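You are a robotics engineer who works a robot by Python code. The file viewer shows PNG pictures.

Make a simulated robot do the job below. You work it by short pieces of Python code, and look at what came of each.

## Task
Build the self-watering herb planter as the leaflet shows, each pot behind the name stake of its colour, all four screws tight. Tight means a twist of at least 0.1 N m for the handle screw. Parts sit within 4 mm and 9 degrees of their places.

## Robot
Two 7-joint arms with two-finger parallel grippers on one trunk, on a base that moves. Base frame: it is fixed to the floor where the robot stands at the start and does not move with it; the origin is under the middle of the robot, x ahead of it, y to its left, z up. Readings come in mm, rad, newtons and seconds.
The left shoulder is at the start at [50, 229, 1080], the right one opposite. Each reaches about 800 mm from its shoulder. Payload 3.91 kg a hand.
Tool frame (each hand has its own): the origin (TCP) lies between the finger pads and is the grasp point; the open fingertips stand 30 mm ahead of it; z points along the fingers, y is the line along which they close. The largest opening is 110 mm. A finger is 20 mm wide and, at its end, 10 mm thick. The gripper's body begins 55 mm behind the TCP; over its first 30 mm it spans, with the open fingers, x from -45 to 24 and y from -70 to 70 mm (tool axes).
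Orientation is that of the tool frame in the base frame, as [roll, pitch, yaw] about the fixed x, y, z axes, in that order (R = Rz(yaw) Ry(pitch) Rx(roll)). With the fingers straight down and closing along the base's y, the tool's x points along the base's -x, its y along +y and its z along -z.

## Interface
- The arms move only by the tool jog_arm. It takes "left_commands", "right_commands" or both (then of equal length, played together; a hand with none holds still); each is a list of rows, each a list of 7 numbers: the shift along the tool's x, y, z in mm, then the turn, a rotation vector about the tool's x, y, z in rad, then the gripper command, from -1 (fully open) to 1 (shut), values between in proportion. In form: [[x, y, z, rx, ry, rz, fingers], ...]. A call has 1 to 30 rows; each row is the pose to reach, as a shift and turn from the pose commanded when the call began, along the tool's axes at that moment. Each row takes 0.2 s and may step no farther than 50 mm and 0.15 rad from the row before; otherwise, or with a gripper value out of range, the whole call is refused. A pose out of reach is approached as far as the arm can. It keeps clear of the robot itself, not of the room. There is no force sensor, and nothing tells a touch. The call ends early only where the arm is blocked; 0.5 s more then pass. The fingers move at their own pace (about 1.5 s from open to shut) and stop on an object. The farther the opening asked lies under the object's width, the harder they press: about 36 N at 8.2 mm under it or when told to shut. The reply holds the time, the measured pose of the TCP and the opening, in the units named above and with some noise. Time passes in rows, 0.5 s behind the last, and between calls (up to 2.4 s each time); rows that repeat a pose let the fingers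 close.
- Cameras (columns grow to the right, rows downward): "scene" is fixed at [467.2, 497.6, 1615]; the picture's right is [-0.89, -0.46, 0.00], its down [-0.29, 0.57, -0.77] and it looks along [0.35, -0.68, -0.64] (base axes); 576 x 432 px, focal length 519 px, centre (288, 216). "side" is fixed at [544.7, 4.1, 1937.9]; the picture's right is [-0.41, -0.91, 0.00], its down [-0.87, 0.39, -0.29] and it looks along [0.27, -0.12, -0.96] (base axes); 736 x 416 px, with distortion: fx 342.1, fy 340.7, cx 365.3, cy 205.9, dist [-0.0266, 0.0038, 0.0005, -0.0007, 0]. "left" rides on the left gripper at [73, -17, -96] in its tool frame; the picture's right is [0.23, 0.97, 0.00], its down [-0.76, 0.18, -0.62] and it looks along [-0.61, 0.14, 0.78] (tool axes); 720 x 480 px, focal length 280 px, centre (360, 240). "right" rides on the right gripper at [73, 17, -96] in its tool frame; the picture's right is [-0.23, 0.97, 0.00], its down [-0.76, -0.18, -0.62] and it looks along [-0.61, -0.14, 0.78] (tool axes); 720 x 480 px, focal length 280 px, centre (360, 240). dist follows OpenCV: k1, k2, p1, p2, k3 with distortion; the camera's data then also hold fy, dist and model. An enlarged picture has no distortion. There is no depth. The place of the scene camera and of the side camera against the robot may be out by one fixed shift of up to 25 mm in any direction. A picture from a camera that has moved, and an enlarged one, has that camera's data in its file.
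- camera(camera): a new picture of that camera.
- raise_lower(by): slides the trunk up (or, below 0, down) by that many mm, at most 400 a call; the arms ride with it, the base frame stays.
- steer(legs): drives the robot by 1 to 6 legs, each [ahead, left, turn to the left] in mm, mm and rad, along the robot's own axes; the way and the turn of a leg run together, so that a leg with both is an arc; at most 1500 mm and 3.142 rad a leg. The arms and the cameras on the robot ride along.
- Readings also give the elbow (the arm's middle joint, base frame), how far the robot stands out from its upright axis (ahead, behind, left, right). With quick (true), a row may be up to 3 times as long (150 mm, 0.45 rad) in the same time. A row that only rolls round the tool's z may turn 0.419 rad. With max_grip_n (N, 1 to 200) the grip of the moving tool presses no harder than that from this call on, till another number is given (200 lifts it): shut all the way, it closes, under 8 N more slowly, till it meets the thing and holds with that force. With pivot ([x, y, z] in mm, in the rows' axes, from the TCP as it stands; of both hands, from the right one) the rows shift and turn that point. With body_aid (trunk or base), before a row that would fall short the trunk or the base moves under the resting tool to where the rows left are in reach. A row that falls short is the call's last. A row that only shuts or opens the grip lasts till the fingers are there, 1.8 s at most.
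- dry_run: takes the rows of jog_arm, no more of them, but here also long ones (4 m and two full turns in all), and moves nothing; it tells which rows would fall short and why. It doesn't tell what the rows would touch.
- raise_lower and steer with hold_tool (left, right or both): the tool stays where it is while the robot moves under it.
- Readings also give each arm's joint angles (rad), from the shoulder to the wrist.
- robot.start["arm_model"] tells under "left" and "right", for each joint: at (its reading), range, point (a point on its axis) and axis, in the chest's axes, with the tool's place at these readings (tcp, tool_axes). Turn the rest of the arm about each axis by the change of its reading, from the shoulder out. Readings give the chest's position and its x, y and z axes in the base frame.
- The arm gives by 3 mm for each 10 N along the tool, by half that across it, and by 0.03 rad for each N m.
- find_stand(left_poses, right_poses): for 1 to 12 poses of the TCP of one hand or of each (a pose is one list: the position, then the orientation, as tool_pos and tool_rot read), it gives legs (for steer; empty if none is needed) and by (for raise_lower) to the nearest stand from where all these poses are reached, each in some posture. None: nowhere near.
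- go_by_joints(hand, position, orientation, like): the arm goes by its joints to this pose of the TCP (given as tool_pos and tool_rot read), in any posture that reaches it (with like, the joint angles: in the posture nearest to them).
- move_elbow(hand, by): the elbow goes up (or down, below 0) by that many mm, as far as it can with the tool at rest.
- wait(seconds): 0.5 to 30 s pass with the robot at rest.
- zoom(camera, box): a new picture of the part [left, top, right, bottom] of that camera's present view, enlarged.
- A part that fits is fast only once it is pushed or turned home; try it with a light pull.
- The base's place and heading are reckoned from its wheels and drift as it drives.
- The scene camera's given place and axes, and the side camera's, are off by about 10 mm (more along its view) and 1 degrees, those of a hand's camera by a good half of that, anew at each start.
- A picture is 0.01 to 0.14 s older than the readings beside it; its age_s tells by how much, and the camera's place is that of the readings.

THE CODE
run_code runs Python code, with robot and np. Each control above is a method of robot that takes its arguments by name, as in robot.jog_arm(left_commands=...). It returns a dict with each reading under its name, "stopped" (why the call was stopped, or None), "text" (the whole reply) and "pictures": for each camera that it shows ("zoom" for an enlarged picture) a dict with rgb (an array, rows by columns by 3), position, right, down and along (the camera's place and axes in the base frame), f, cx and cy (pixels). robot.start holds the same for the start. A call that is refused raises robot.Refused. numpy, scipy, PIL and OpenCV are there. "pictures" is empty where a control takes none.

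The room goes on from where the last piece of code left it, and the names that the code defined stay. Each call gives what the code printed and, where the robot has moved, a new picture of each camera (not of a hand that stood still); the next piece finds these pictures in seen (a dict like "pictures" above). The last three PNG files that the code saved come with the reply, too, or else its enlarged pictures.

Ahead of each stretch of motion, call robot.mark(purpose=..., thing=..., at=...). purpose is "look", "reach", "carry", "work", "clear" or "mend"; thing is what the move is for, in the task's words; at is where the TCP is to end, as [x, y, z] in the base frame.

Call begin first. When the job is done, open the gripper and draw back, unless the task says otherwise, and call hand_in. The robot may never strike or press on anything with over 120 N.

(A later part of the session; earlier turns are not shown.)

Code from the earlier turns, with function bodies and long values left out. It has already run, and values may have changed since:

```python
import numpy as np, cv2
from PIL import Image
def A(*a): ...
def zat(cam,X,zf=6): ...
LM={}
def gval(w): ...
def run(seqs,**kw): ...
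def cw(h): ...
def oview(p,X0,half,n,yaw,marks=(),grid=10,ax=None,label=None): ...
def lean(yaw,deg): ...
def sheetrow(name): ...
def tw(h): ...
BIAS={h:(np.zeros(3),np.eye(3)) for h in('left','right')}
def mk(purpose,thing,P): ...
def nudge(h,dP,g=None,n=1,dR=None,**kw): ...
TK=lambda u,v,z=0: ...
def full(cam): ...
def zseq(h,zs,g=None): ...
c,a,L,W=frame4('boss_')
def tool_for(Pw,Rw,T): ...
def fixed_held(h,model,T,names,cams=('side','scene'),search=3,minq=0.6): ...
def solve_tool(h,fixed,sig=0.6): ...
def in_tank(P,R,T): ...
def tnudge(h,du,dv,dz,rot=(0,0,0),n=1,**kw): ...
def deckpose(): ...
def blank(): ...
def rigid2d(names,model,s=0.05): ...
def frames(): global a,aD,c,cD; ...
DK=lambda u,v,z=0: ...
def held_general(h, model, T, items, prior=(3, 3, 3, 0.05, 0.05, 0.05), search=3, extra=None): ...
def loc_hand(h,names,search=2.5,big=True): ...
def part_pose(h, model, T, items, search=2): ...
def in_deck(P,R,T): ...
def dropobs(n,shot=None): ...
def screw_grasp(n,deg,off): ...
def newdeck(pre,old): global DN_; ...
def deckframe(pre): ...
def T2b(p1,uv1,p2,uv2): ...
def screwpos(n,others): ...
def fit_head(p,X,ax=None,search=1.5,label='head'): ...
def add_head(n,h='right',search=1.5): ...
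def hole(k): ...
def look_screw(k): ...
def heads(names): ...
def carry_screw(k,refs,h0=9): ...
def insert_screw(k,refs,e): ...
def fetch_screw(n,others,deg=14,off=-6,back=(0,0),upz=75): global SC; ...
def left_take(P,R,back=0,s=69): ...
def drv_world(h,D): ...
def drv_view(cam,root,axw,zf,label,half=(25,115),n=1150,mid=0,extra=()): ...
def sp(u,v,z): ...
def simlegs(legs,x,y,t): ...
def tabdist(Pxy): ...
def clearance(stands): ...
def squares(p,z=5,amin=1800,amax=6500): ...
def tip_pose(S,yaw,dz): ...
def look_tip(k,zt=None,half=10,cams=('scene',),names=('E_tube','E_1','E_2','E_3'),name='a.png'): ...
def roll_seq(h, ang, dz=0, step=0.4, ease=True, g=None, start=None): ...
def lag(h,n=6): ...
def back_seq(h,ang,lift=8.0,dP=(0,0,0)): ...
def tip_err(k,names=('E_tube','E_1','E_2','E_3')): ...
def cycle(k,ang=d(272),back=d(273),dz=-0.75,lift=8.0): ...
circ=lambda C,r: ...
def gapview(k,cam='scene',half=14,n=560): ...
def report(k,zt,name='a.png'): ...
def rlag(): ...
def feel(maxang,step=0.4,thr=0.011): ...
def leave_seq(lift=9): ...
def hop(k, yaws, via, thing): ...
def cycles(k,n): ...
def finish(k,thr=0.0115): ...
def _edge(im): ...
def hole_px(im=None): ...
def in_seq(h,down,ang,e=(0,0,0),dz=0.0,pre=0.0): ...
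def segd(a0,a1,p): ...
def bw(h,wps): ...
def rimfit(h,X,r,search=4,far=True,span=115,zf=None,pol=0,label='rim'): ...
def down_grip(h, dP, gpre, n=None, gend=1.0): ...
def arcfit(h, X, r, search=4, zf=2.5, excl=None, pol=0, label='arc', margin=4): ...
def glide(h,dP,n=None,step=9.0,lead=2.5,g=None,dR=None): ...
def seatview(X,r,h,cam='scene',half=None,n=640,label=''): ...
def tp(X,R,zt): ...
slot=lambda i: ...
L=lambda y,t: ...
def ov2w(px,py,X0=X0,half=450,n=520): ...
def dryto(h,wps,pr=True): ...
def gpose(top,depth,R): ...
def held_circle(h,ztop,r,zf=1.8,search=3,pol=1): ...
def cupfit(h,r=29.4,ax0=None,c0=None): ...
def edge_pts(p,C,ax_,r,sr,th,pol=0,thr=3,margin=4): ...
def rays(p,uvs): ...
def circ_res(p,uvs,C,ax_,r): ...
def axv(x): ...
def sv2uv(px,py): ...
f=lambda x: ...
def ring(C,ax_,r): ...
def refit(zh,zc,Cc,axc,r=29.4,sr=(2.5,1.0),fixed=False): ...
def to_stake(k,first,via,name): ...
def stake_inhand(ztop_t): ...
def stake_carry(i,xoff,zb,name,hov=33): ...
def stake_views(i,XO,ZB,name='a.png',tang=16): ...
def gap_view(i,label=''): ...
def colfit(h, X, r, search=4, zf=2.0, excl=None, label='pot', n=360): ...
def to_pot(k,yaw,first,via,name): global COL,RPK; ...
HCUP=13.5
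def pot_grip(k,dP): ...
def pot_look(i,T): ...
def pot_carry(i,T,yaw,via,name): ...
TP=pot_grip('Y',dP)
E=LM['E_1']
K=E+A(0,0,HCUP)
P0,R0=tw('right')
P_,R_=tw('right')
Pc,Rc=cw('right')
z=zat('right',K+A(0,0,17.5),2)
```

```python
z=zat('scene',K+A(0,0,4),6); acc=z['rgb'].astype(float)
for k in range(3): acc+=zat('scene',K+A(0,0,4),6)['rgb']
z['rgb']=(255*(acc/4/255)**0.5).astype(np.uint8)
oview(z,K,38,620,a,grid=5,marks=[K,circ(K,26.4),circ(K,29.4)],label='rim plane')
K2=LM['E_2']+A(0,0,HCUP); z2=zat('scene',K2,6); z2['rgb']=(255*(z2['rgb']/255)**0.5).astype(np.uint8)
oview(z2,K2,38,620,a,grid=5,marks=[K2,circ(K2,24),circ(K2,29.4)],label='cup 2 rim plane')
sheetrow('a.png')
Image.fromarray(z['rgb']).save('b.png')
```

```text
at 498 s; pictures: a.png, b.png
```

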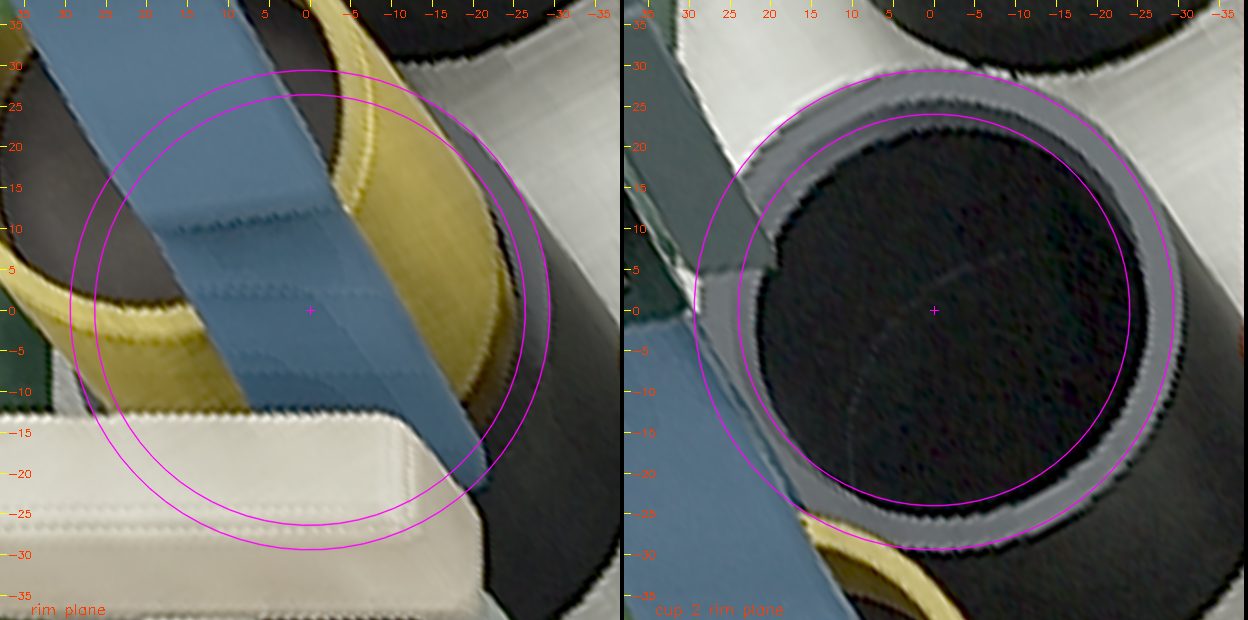

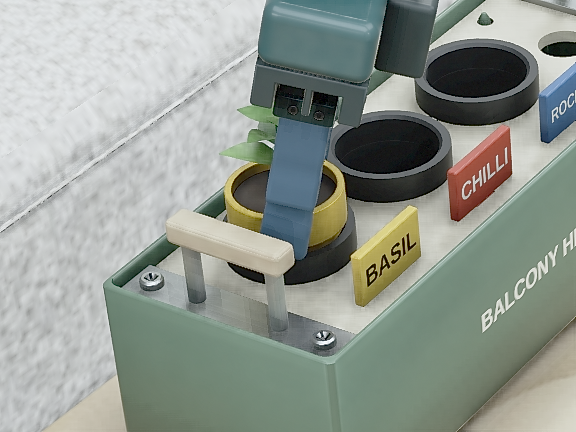

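```python
P0,R0=tw('right')
mk('work','yellow pot',P0-A(0,0,2))
run({'right':glide('right',A(1.0,0.6,-4.0),n=2,lead=2)})
full('right'); P_,R_=tw('right'); Pc,Rc=cw('right')
print('lag',np.round(P_-Pc,2),'moved',np.round(P_-P0,2))
def pot_seat(i,T=None,hand=True):
    K=LM['E_%d'%(i+1)]+A(0,0,HCUP)
    if T is not None:
        P_,R_=tw('right'); top=P_+R_@T['top']; print('by readings: top - cup rim',np.round(top-K,2))
    z=zat('scene',K+A(0,0,4),6); acc=z['rgb'].astype(float)
    for k in range(3): acc+=zat('scene',K+A(0,0,4),6)['rgb']
    z['rgb']=(255*(acc/4/255)**0.5).astype(np.uint8)
    oview(z,K,38,560,a,grid=5,marks=[K,circ(K,26.4),circ(K,29.4)],label='rim plane')
    oview(z,K+A(0,0,17.5),38,560,a,grid=5,marks=[K+A(0,0,17.5),circ(K+A(0,0,17.5),26.4)],label='top plane')
    if hand:
        zz=zat('right',K+A(0,0,17.5),2); oview(zz,K+A(0,0,17.5),38,560,0,grid=5,marks=[K+A(0,0,17.5),circ(K+A(0,0,17.5),26.4)],label='hand, top plane')
    sheetrow('a.png')
pot_seat(0,TP)
```

```text
right at [1129.8 -445.1  896.6] meas-cmd [-3.7 -2.2  6.6] [-0.002  -0.0032 -0.001 ] cam [-5.1 -2.7  6.8] [-0.0018 -0.0021 -0.0023] open 51.9 q [ 1.32  1.63 -1.46  0.84 -1.51  1.24  0.14] chest z 1102.7 t 498.4
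lag [-5.1  -2.67  6.84] moved [-0.05 -0.04 -0.12]
by readings: top - cup rim [-1.8  -2.08 17.03]
at 498 s; pictures: scene, side, a.png
```

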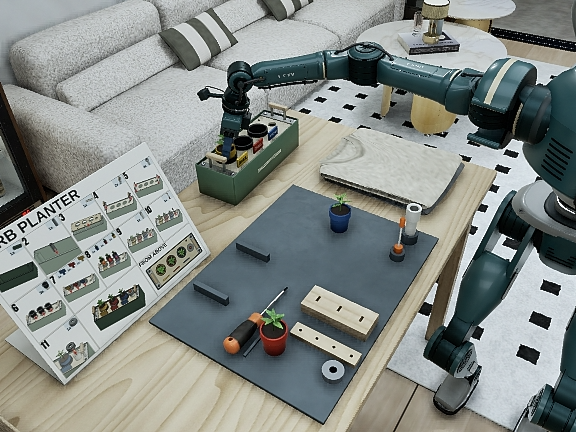

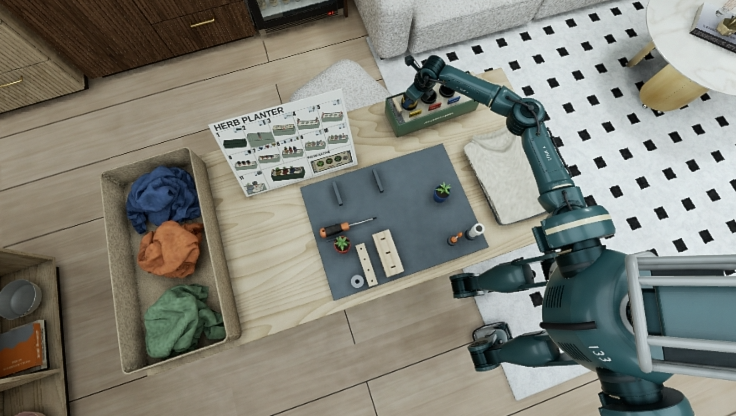

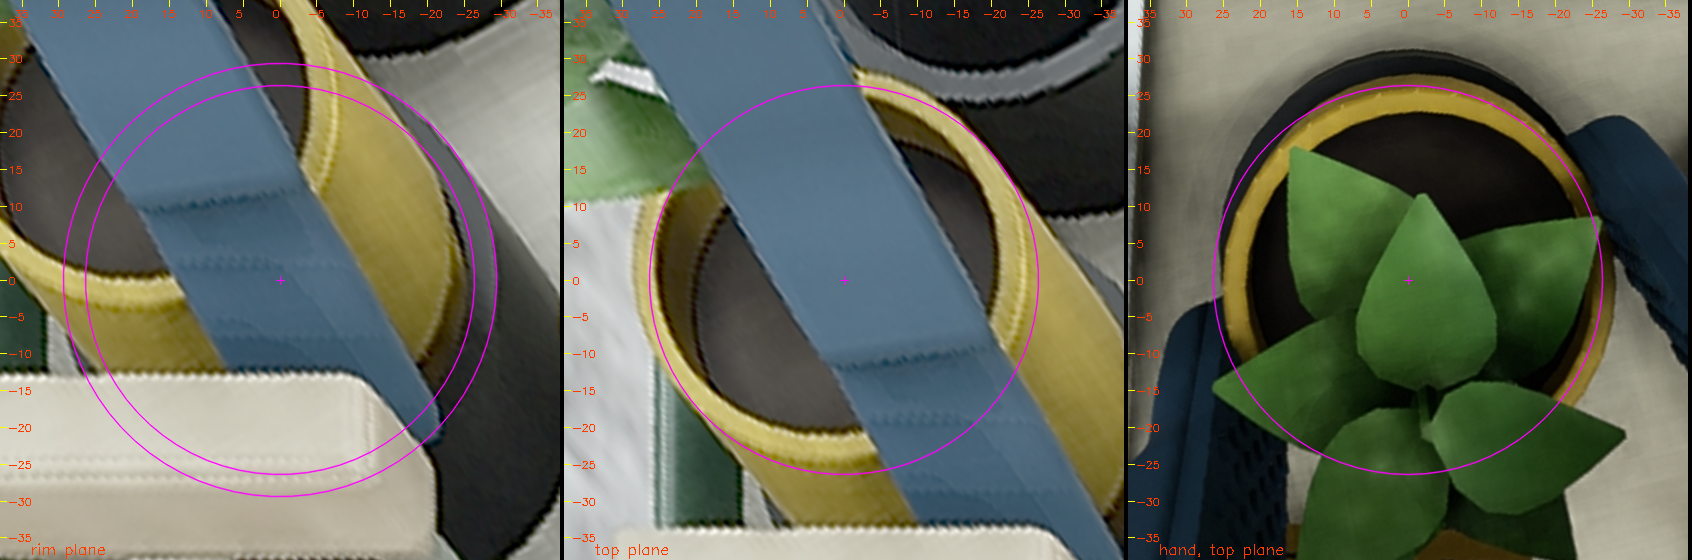

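```python
P0,R0=tw('right')
run({'right':glide('right',A(-1.0,-0.6,-5.0),n=2,lead=2)})
full('right'); P_,R_=tw('right'); Pc,Rc=cw('right')
print('lag',np.round(P_-Pc,2),'moved',np.round(P_-P0,2))
pot_seat(0,TP)
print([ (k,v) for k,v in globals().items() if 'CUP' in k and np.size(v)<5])
```

```text
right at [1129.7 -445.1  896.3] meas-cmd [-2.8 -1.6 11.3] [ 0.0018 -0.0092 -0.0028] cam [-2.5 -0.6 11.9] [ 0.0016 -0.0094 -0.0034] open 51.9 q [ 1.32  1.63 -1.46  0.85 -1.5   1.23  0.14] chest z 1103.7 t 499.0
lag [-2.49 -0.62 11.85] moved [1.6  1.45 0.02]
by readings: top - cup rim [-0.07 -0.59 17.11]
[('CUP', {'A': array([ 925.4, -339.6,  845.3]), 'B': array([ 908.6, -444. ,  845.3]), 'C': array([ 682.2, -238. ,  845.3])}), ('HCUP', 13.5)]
at 499 s; pictures: scene, side, a.png
```

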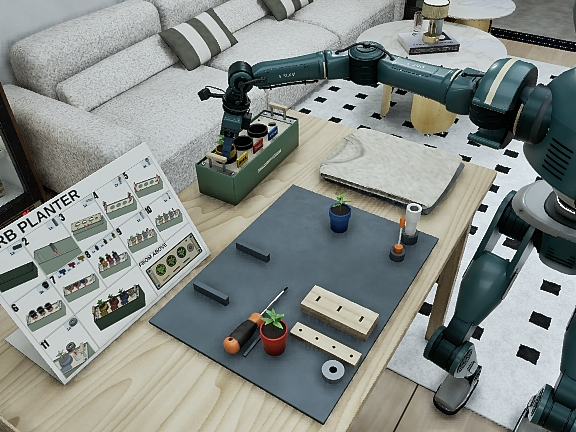

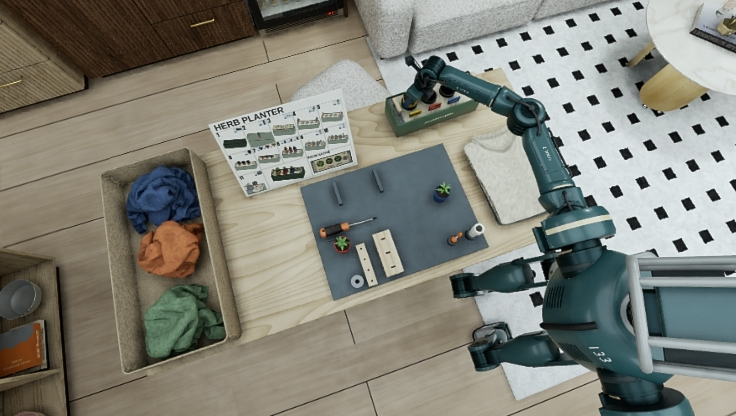

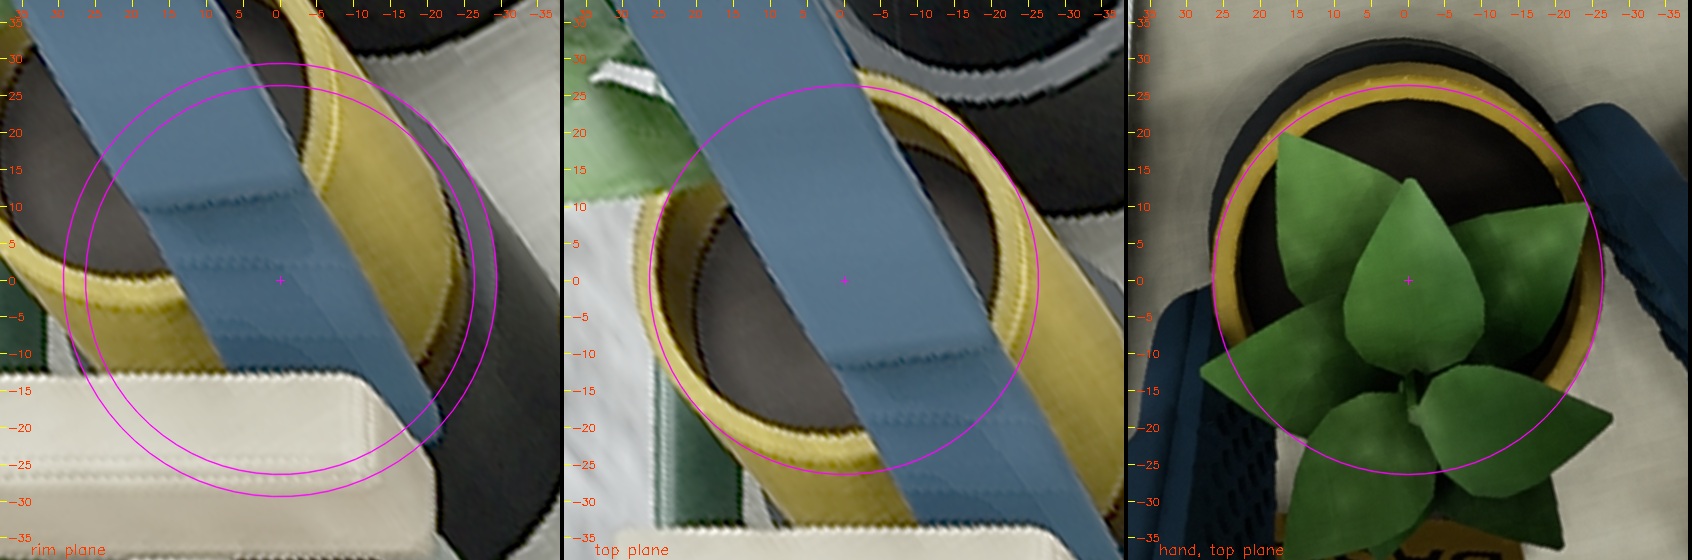

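```python
P0,R0=tw('right'); Pc,Rc=cw('right')
mk('clear','yellow pot',P0+A(0,0,75))
s=nudge('right',A(-1.5,-1.0,9.8),n=2); s+=[(s[-1][0],s[-1][1],gval(62))]
run({'right':s})
full('right'); P_,R_=tw('right'); Pc,Rc=cw('right')
print('lag',np.round(P_-Pc,2),'moved',np.round(P_-P0,2))
pot_seat(0)
```

```text
right at [1130.3 -445.4  893.6] meas-cmd [-0.6 -0.9 -1.2] [-0.0042 -0.0031 -0.0025] cam [-2.3 -0.9  0.4] [-0.004  -0.0002 -0.0011] open 62.1 q [ 1.32  1.64 -1.45  0.86 -1.51  1.24  0.15] chest z 1102.6 t 499.9
lag [-2.3  -0.86  0.44] moved [-1.3  -1.24 -1.61]
at 500 s; pictures: scene, right, side, a.png
```

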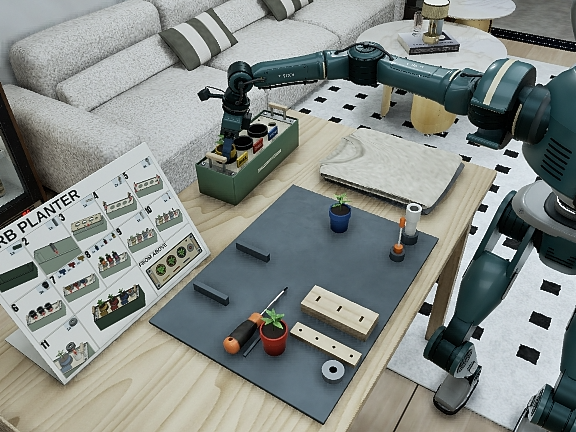

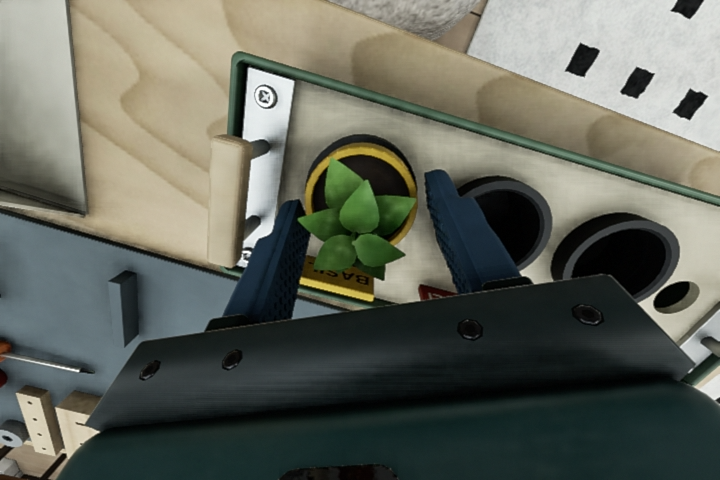

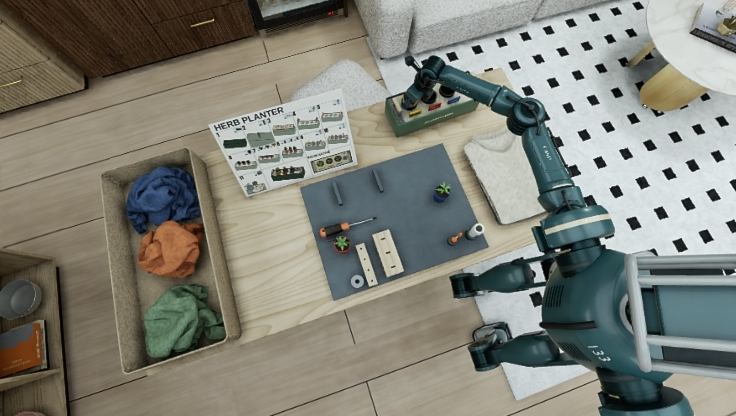

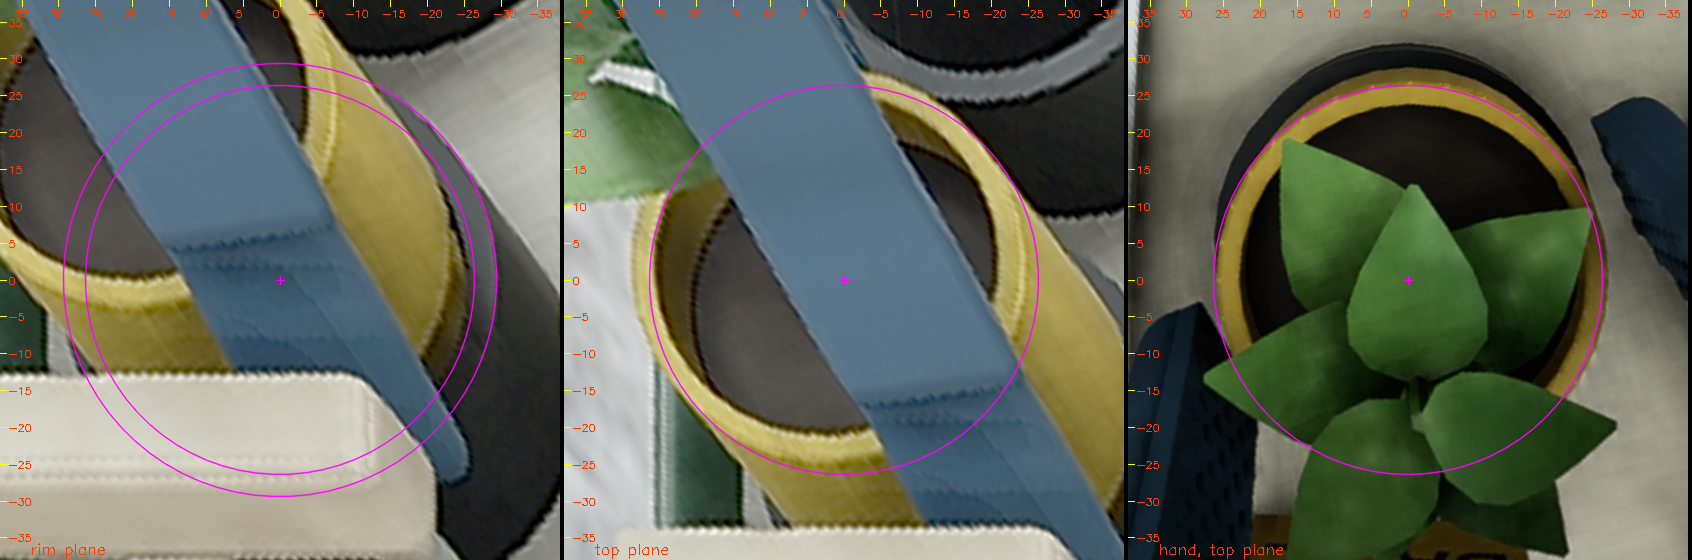

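```python
Pc,Rc=cw('right')
BIAS['right']=(A(-0.5,-1,0.8),BIAS['right'][1])
first=[(Pc+A(0,0,45),Rc,gval(62)),(Pc+A(-15,10,85),Rc,gval(66))]
via=[(A(950,-240,990),lean(220,14),gval(76))]
dP=to_pot('R',235,first,via,'red pot')
```

```text
dry: every row is in reach
right at [759.  -19.9 873.8] meas-cmd [ 1.1 -1.8 -0.1] [-0.0005 -0.0042 -0.0046] cam [ 0.4 -1.  -0.7] [-0.0003 -0.0049 -0.0045] open 76.3 q [ 1.39  0.75 -1.39  1.15 -1.9   1.4   0.81] chest z 1100.4 t 504.1
pot [0.33 0.64 0.  ] move [ -0.69   0.63 -28.57]
at 504 s; pictures: scene, right, side, a.png
```

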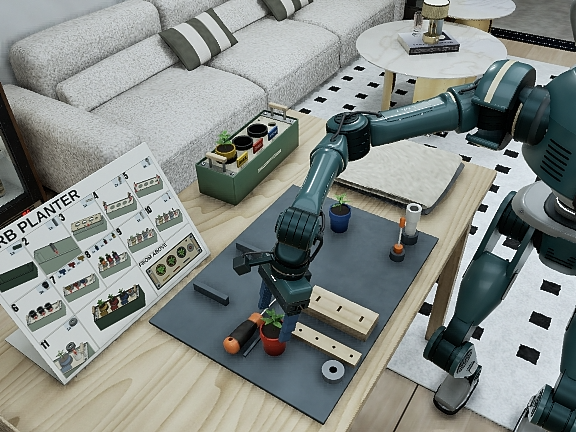

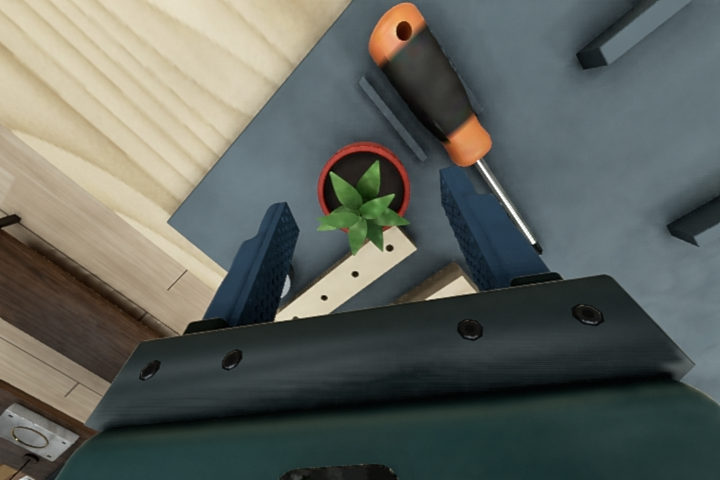

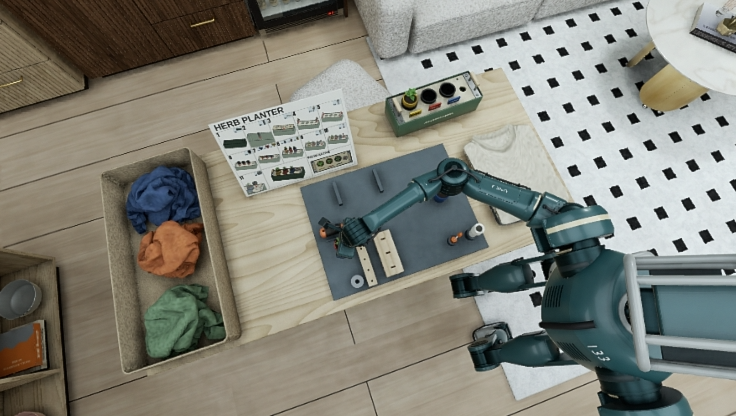

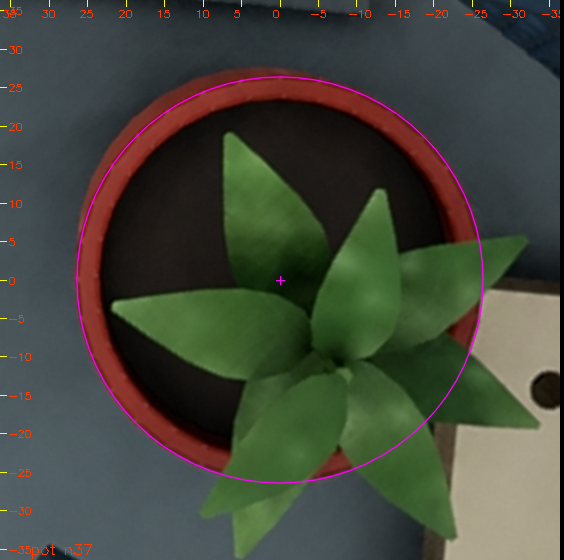

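```python
pot_seat(0,hand=False)
import shutil; shutil.copy('a.png','c.png')
z=robot.zoom(camera='scene',box=[20,280,150,377])['pictures']['zoom']['rgb']; Image.fromarray(z).resize((1152,864),Image.LANCZOS).save('a.png')
TP=pot_grip('R',dP)
```

```text
right at [757.4 -18.5 844.7] meas-cmd [ 0.2 -0.9 -0.6] [-0.0009 -0.0013 -0.0001] cam [-1.2  0.3  1.1] [-0.0013  0.0004  0.0001] open 51.7 q [ 1.34  0.73 -1.39  1.11 -1.91  1.35  0.8 ] chest z 1100.4 t 506.5
held: top in tool [ 0.39 -0.28 18.44] off [-1.58 -1.82 11.31] open 51.7
at 507 s; pictures: scene, right, side, c.png, a.png, b.png
```

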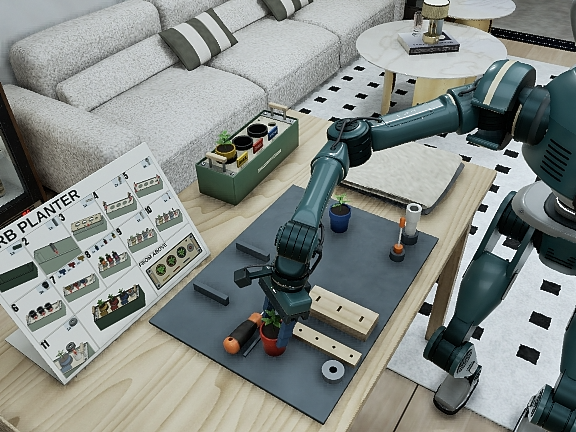

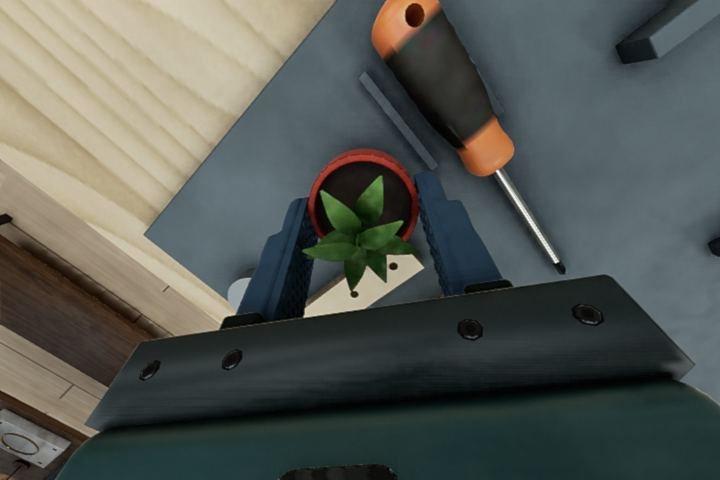

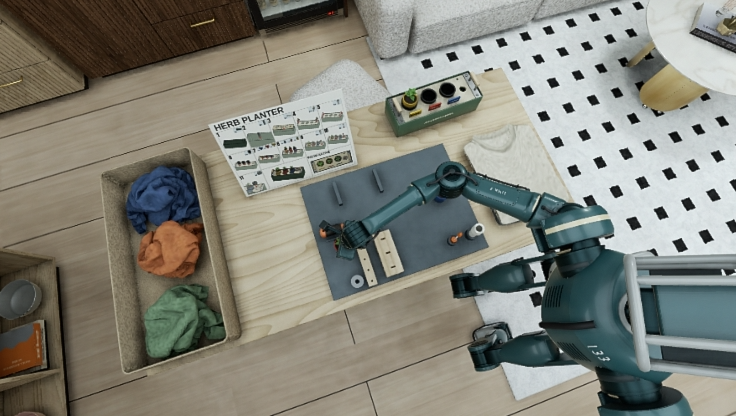

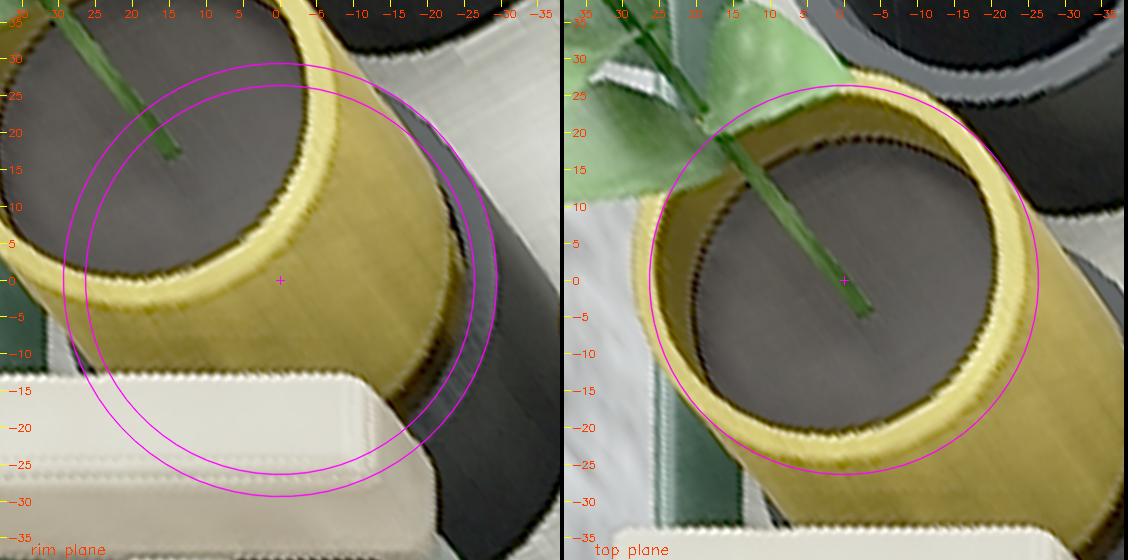

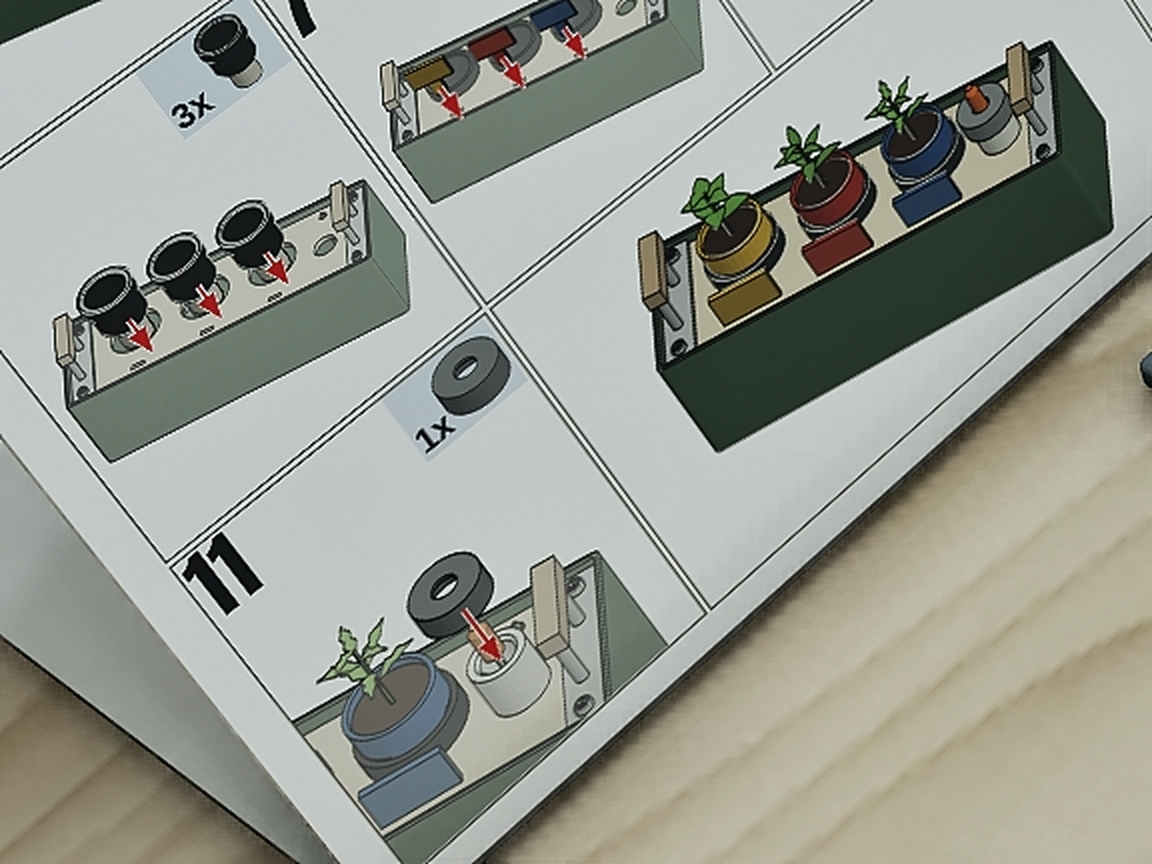

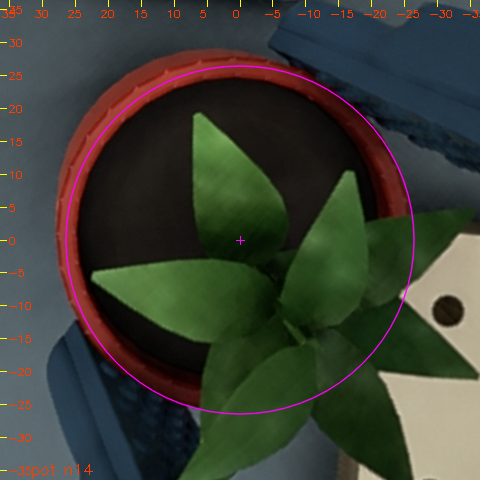

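```python
P_,R_=tw('right'); C=P_+R_@TP['top']+A(1.1,1.2,0); TP['top']=R_.T@(C-P_); TP['top'][1]=0; print(TP)
BIAS['right']=(A(-2.2,-1.8,1.8),BIAS['right'][1])
off=pot_carry(1,TP,205,[(A(935,-330,985),lean(215,14))],'red pot')
```

```text
{'top': array([ 1.9576,  0.    , 18.8317]), 'up': array([ 0.2403, -0.0018, -0.9707])}
dry: every row is in reach
right at [1129.2 -518.6  943.5] meas-cmd [-0.3 -1.5  0.9] [-0.0005 -0.0014 -0.0005] cam [-2.2  0.2  0.5] [-0.0003 -0.0004 -0.0013] open 51.7 q [ 1.43  1.8  -1.39  0.92 -1.58  1.38  0.05] chest z 1101.6 t 510.8
by readings: bottom - cup rim [-0.    2.01  2.69] up [-0.0007  0.0002  1.    ]
at 511 s; pictures: scene, right, side, a.png
```

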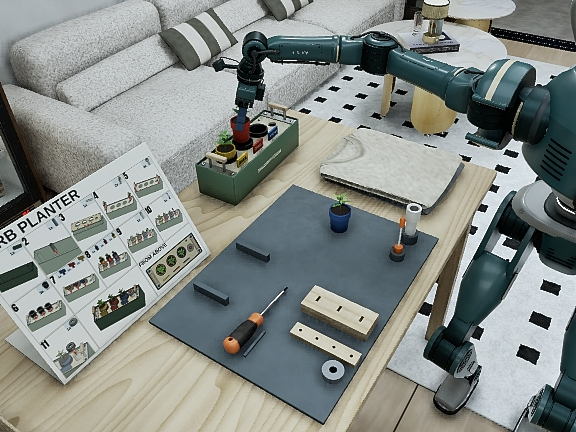

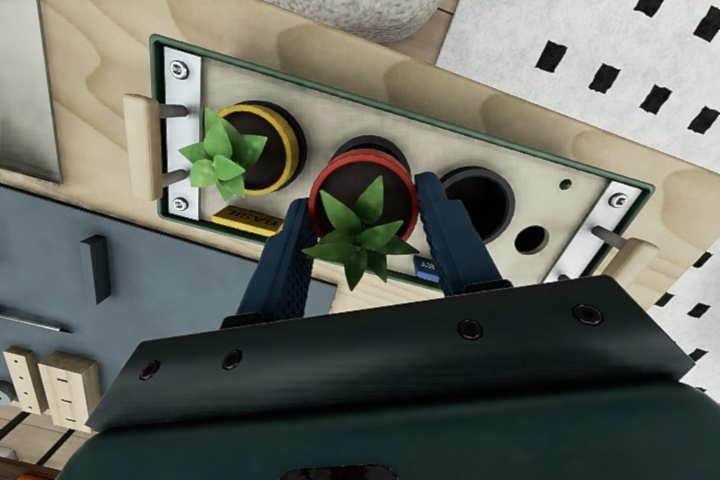

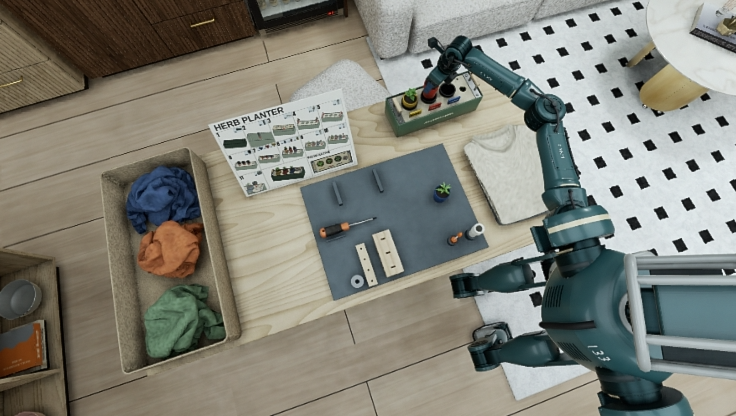

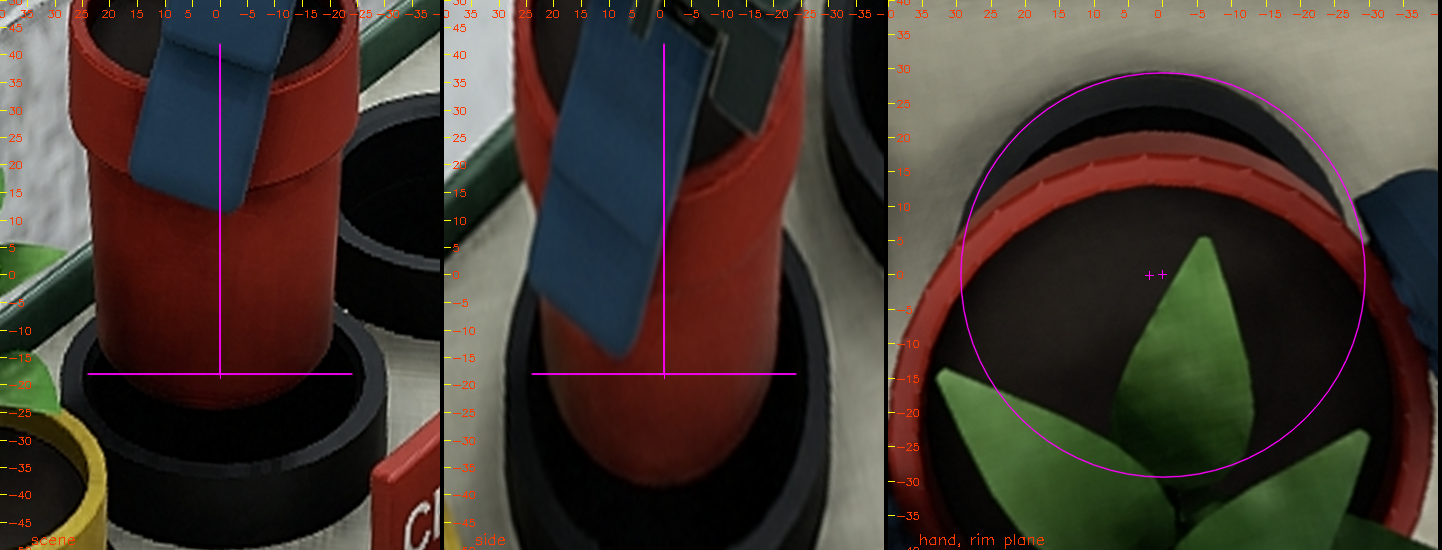

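```python
P0,R0=tw('right')
run({'right':glide('right',A(-0.6,-1.2,-50),n=8,lead=4)})
full('right'); P_,R_=tw('right'); Pc,Rc=cw('right')
print('lag',np.round(P_-Pc,2),'moved',np.round(P_-P0,2))
pot_seat(1,TP)
```

```text
right at [1128.3 -520.3  897.3] meas-cmd [-0.6 -2.   4.7] [ 0.0028 -0.0087 -0.0005] cam [-1.9 -1.3  4.7] [ 0.002  -0.0086 -0.001 ] open 51.7 q [ 1.4   1.8  -1.57  0.93 -1.45  1.21  0.05] chest z 1101.5 t 512.7
lag [-1.89 -1.25  4.67] moved [ -0.28  -2.66 -45.82]
by readings: top - cup rim [-0.18 -0.59 16.42]
at 513 s; pictures: scene, right, side, a.png
```

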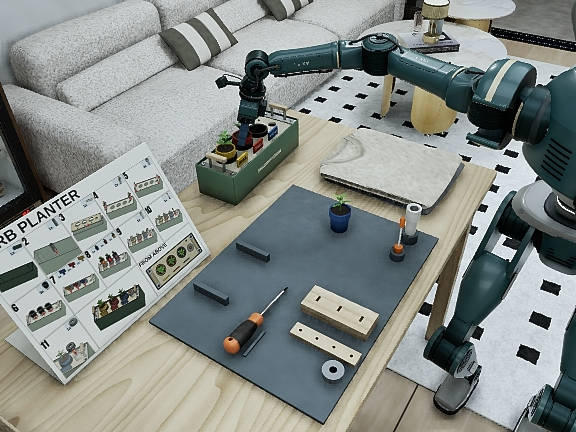

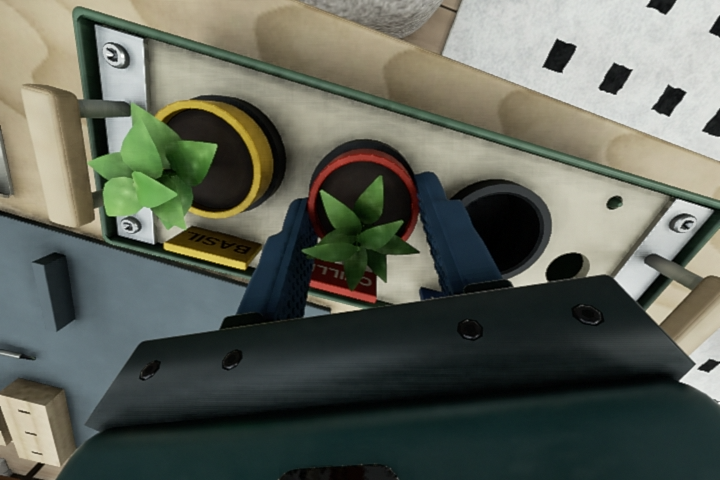

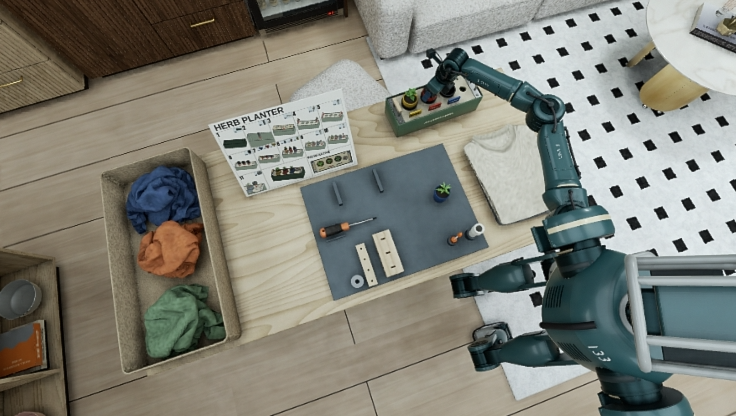

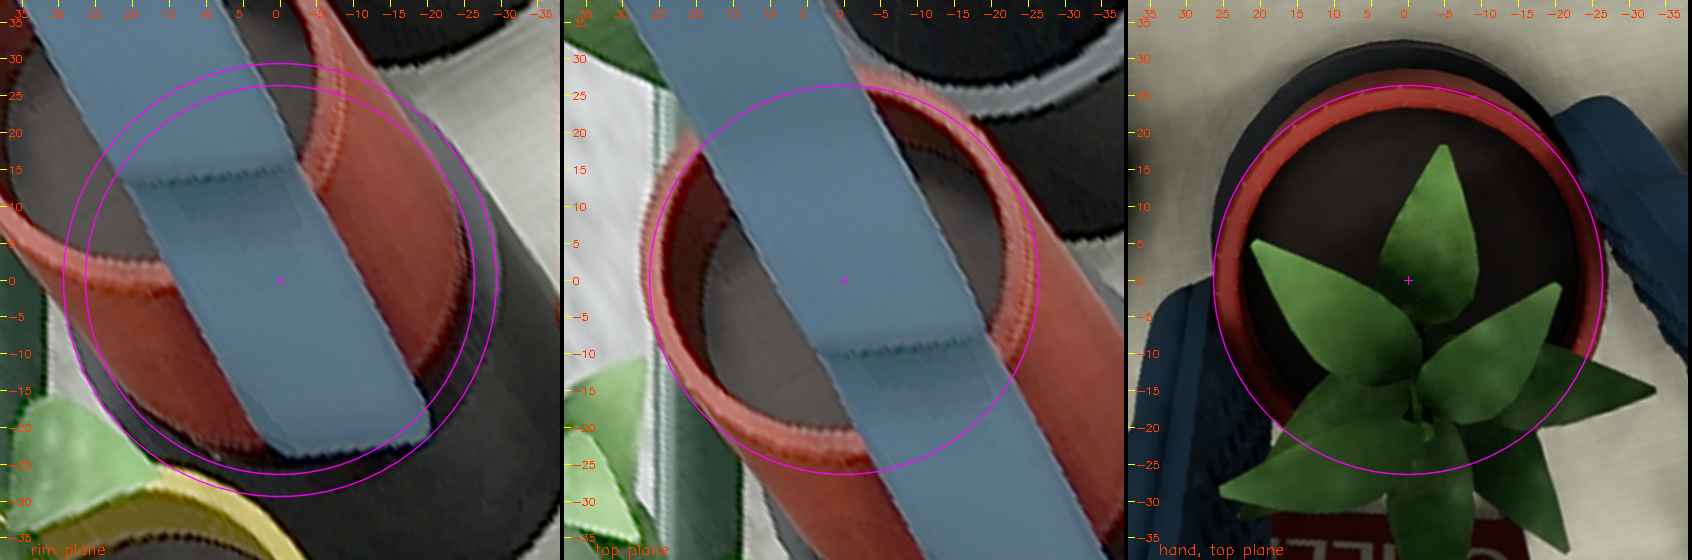

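```python
P0,R0=tw('right')
mk('clear','red pot',P0+A(0,0,75))
s=nudge('right',A(-0.5,-0.3,4.5),n=1); s+=[(s[-1][0],s[-1][1],gval(62))]
run({'right':s})
Pc,Rc=cw('right')
BIAS['right']=(A(-0.5,-1,0.5),BIAS['right'][1])
first=[(Pc+A(0,0,45),Rc,gval(62)),(Pc+A(-15,5,85),Rc,gval(66))]
via=[(A(940,-455,980),lean(205,14),gval(76))]
dP=to_pot('B',205,first,via,'blue pot')
shutil.copy('a.png','c.png')
pot_seat(1,hand=False)
```

```text
right at [1126.6 -520.5  897.4] meas-cmd [-1.8 -2.   0.3] [-0.0042 -0.0009 -0.0022] cam [-3.3 -2.   0.8] [-0.0027  0.0001  0.0019] open 62.0 q [ 1.45  1.81 -1.58  0.94 -1.48  1.24  0.05] chest z 1101.9 t 513.3
dry: every row is in reach
right at [ 783.1 -400.3  873.3] meas-cmd [ 0.9 -0.2 -0.8] [-0.0024 -0.0001 -0.0017] cam [-0.7 -0.3 -0.6] [-0.0035  0.003  -0.0024] open 76.1 q [ 1.35  1.98 -1.59  2.41 -1.92  1.32  1.42] chest z 1101.8 t 516.5
pot [-0.97  0.41  0.  ] move [ -0.6   -0.23 -28.87]
at 517 s; pictures: scene, right, side, c.png, a.png
```

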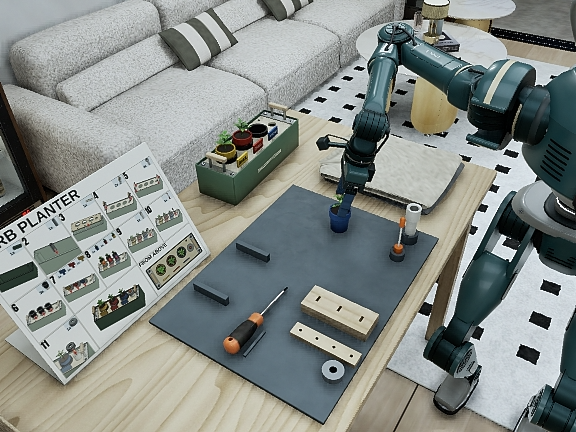

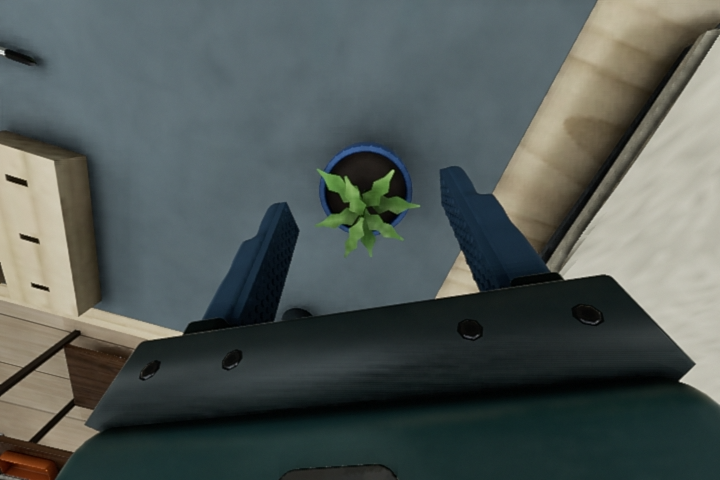

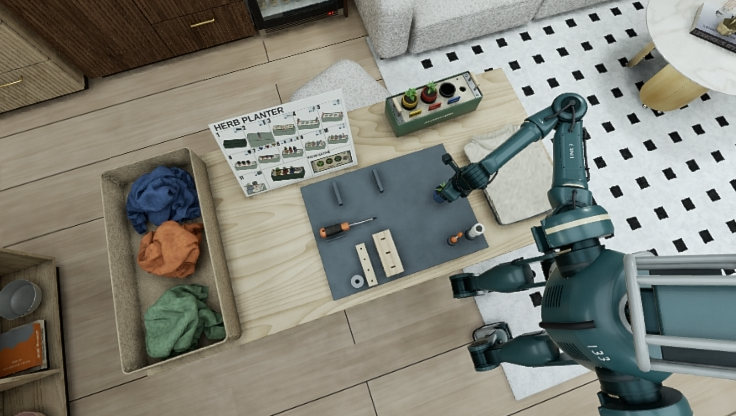

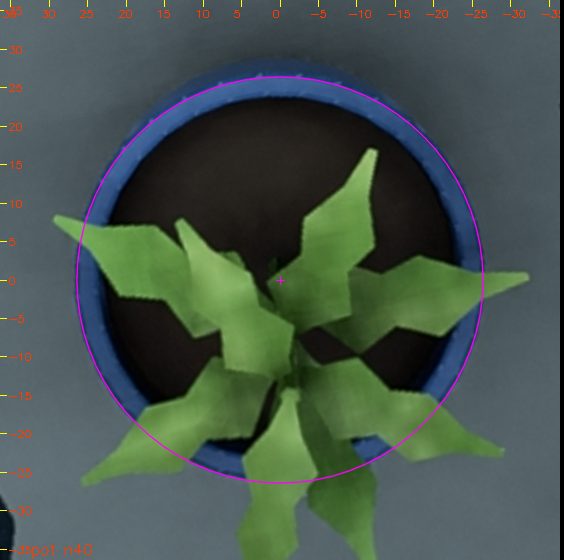

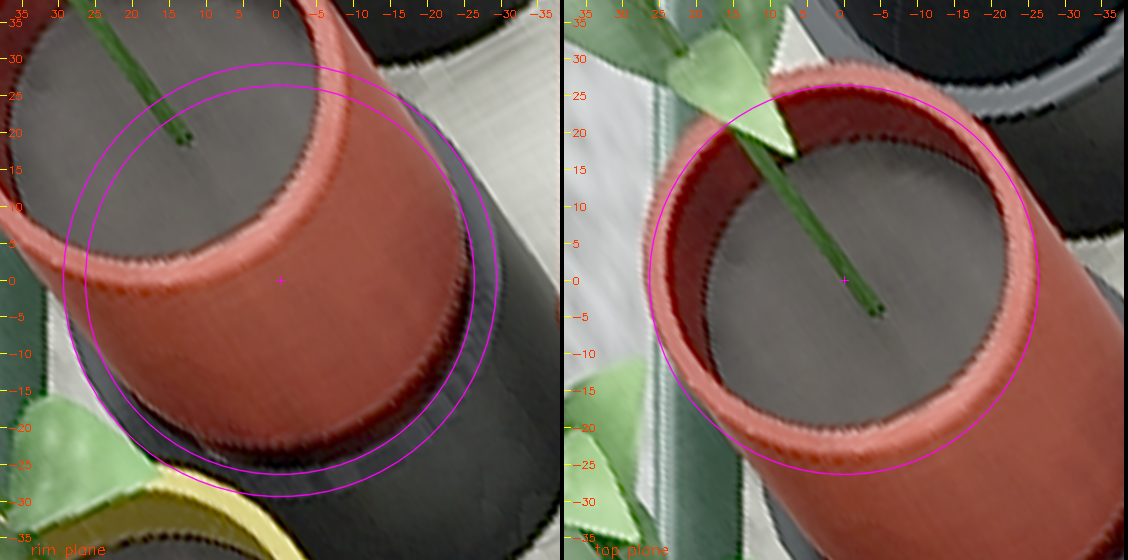

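```python
TP=pot_grip('B',dP)
```

```text
right at [ 781.8 -401.9  843.9] meas-cmd [ 0.2 -1.6 -1.4] [-0.0024 -0.0001 -0.0017] cam [-1.4 -1.7 -0.1] [-0.0047  0.0008  0.0001] open 51.8 q [ 1.31  1.95 -1.68  2.39 -2.02  1.23  1.47] chest z 1101.8 t 518.7
held: top in tool [ 3.1  -0.74 17.86] off [-0.21  0.75 12.53] open 51.8
at 519 s; pictures: scene, right, side, b.png
```

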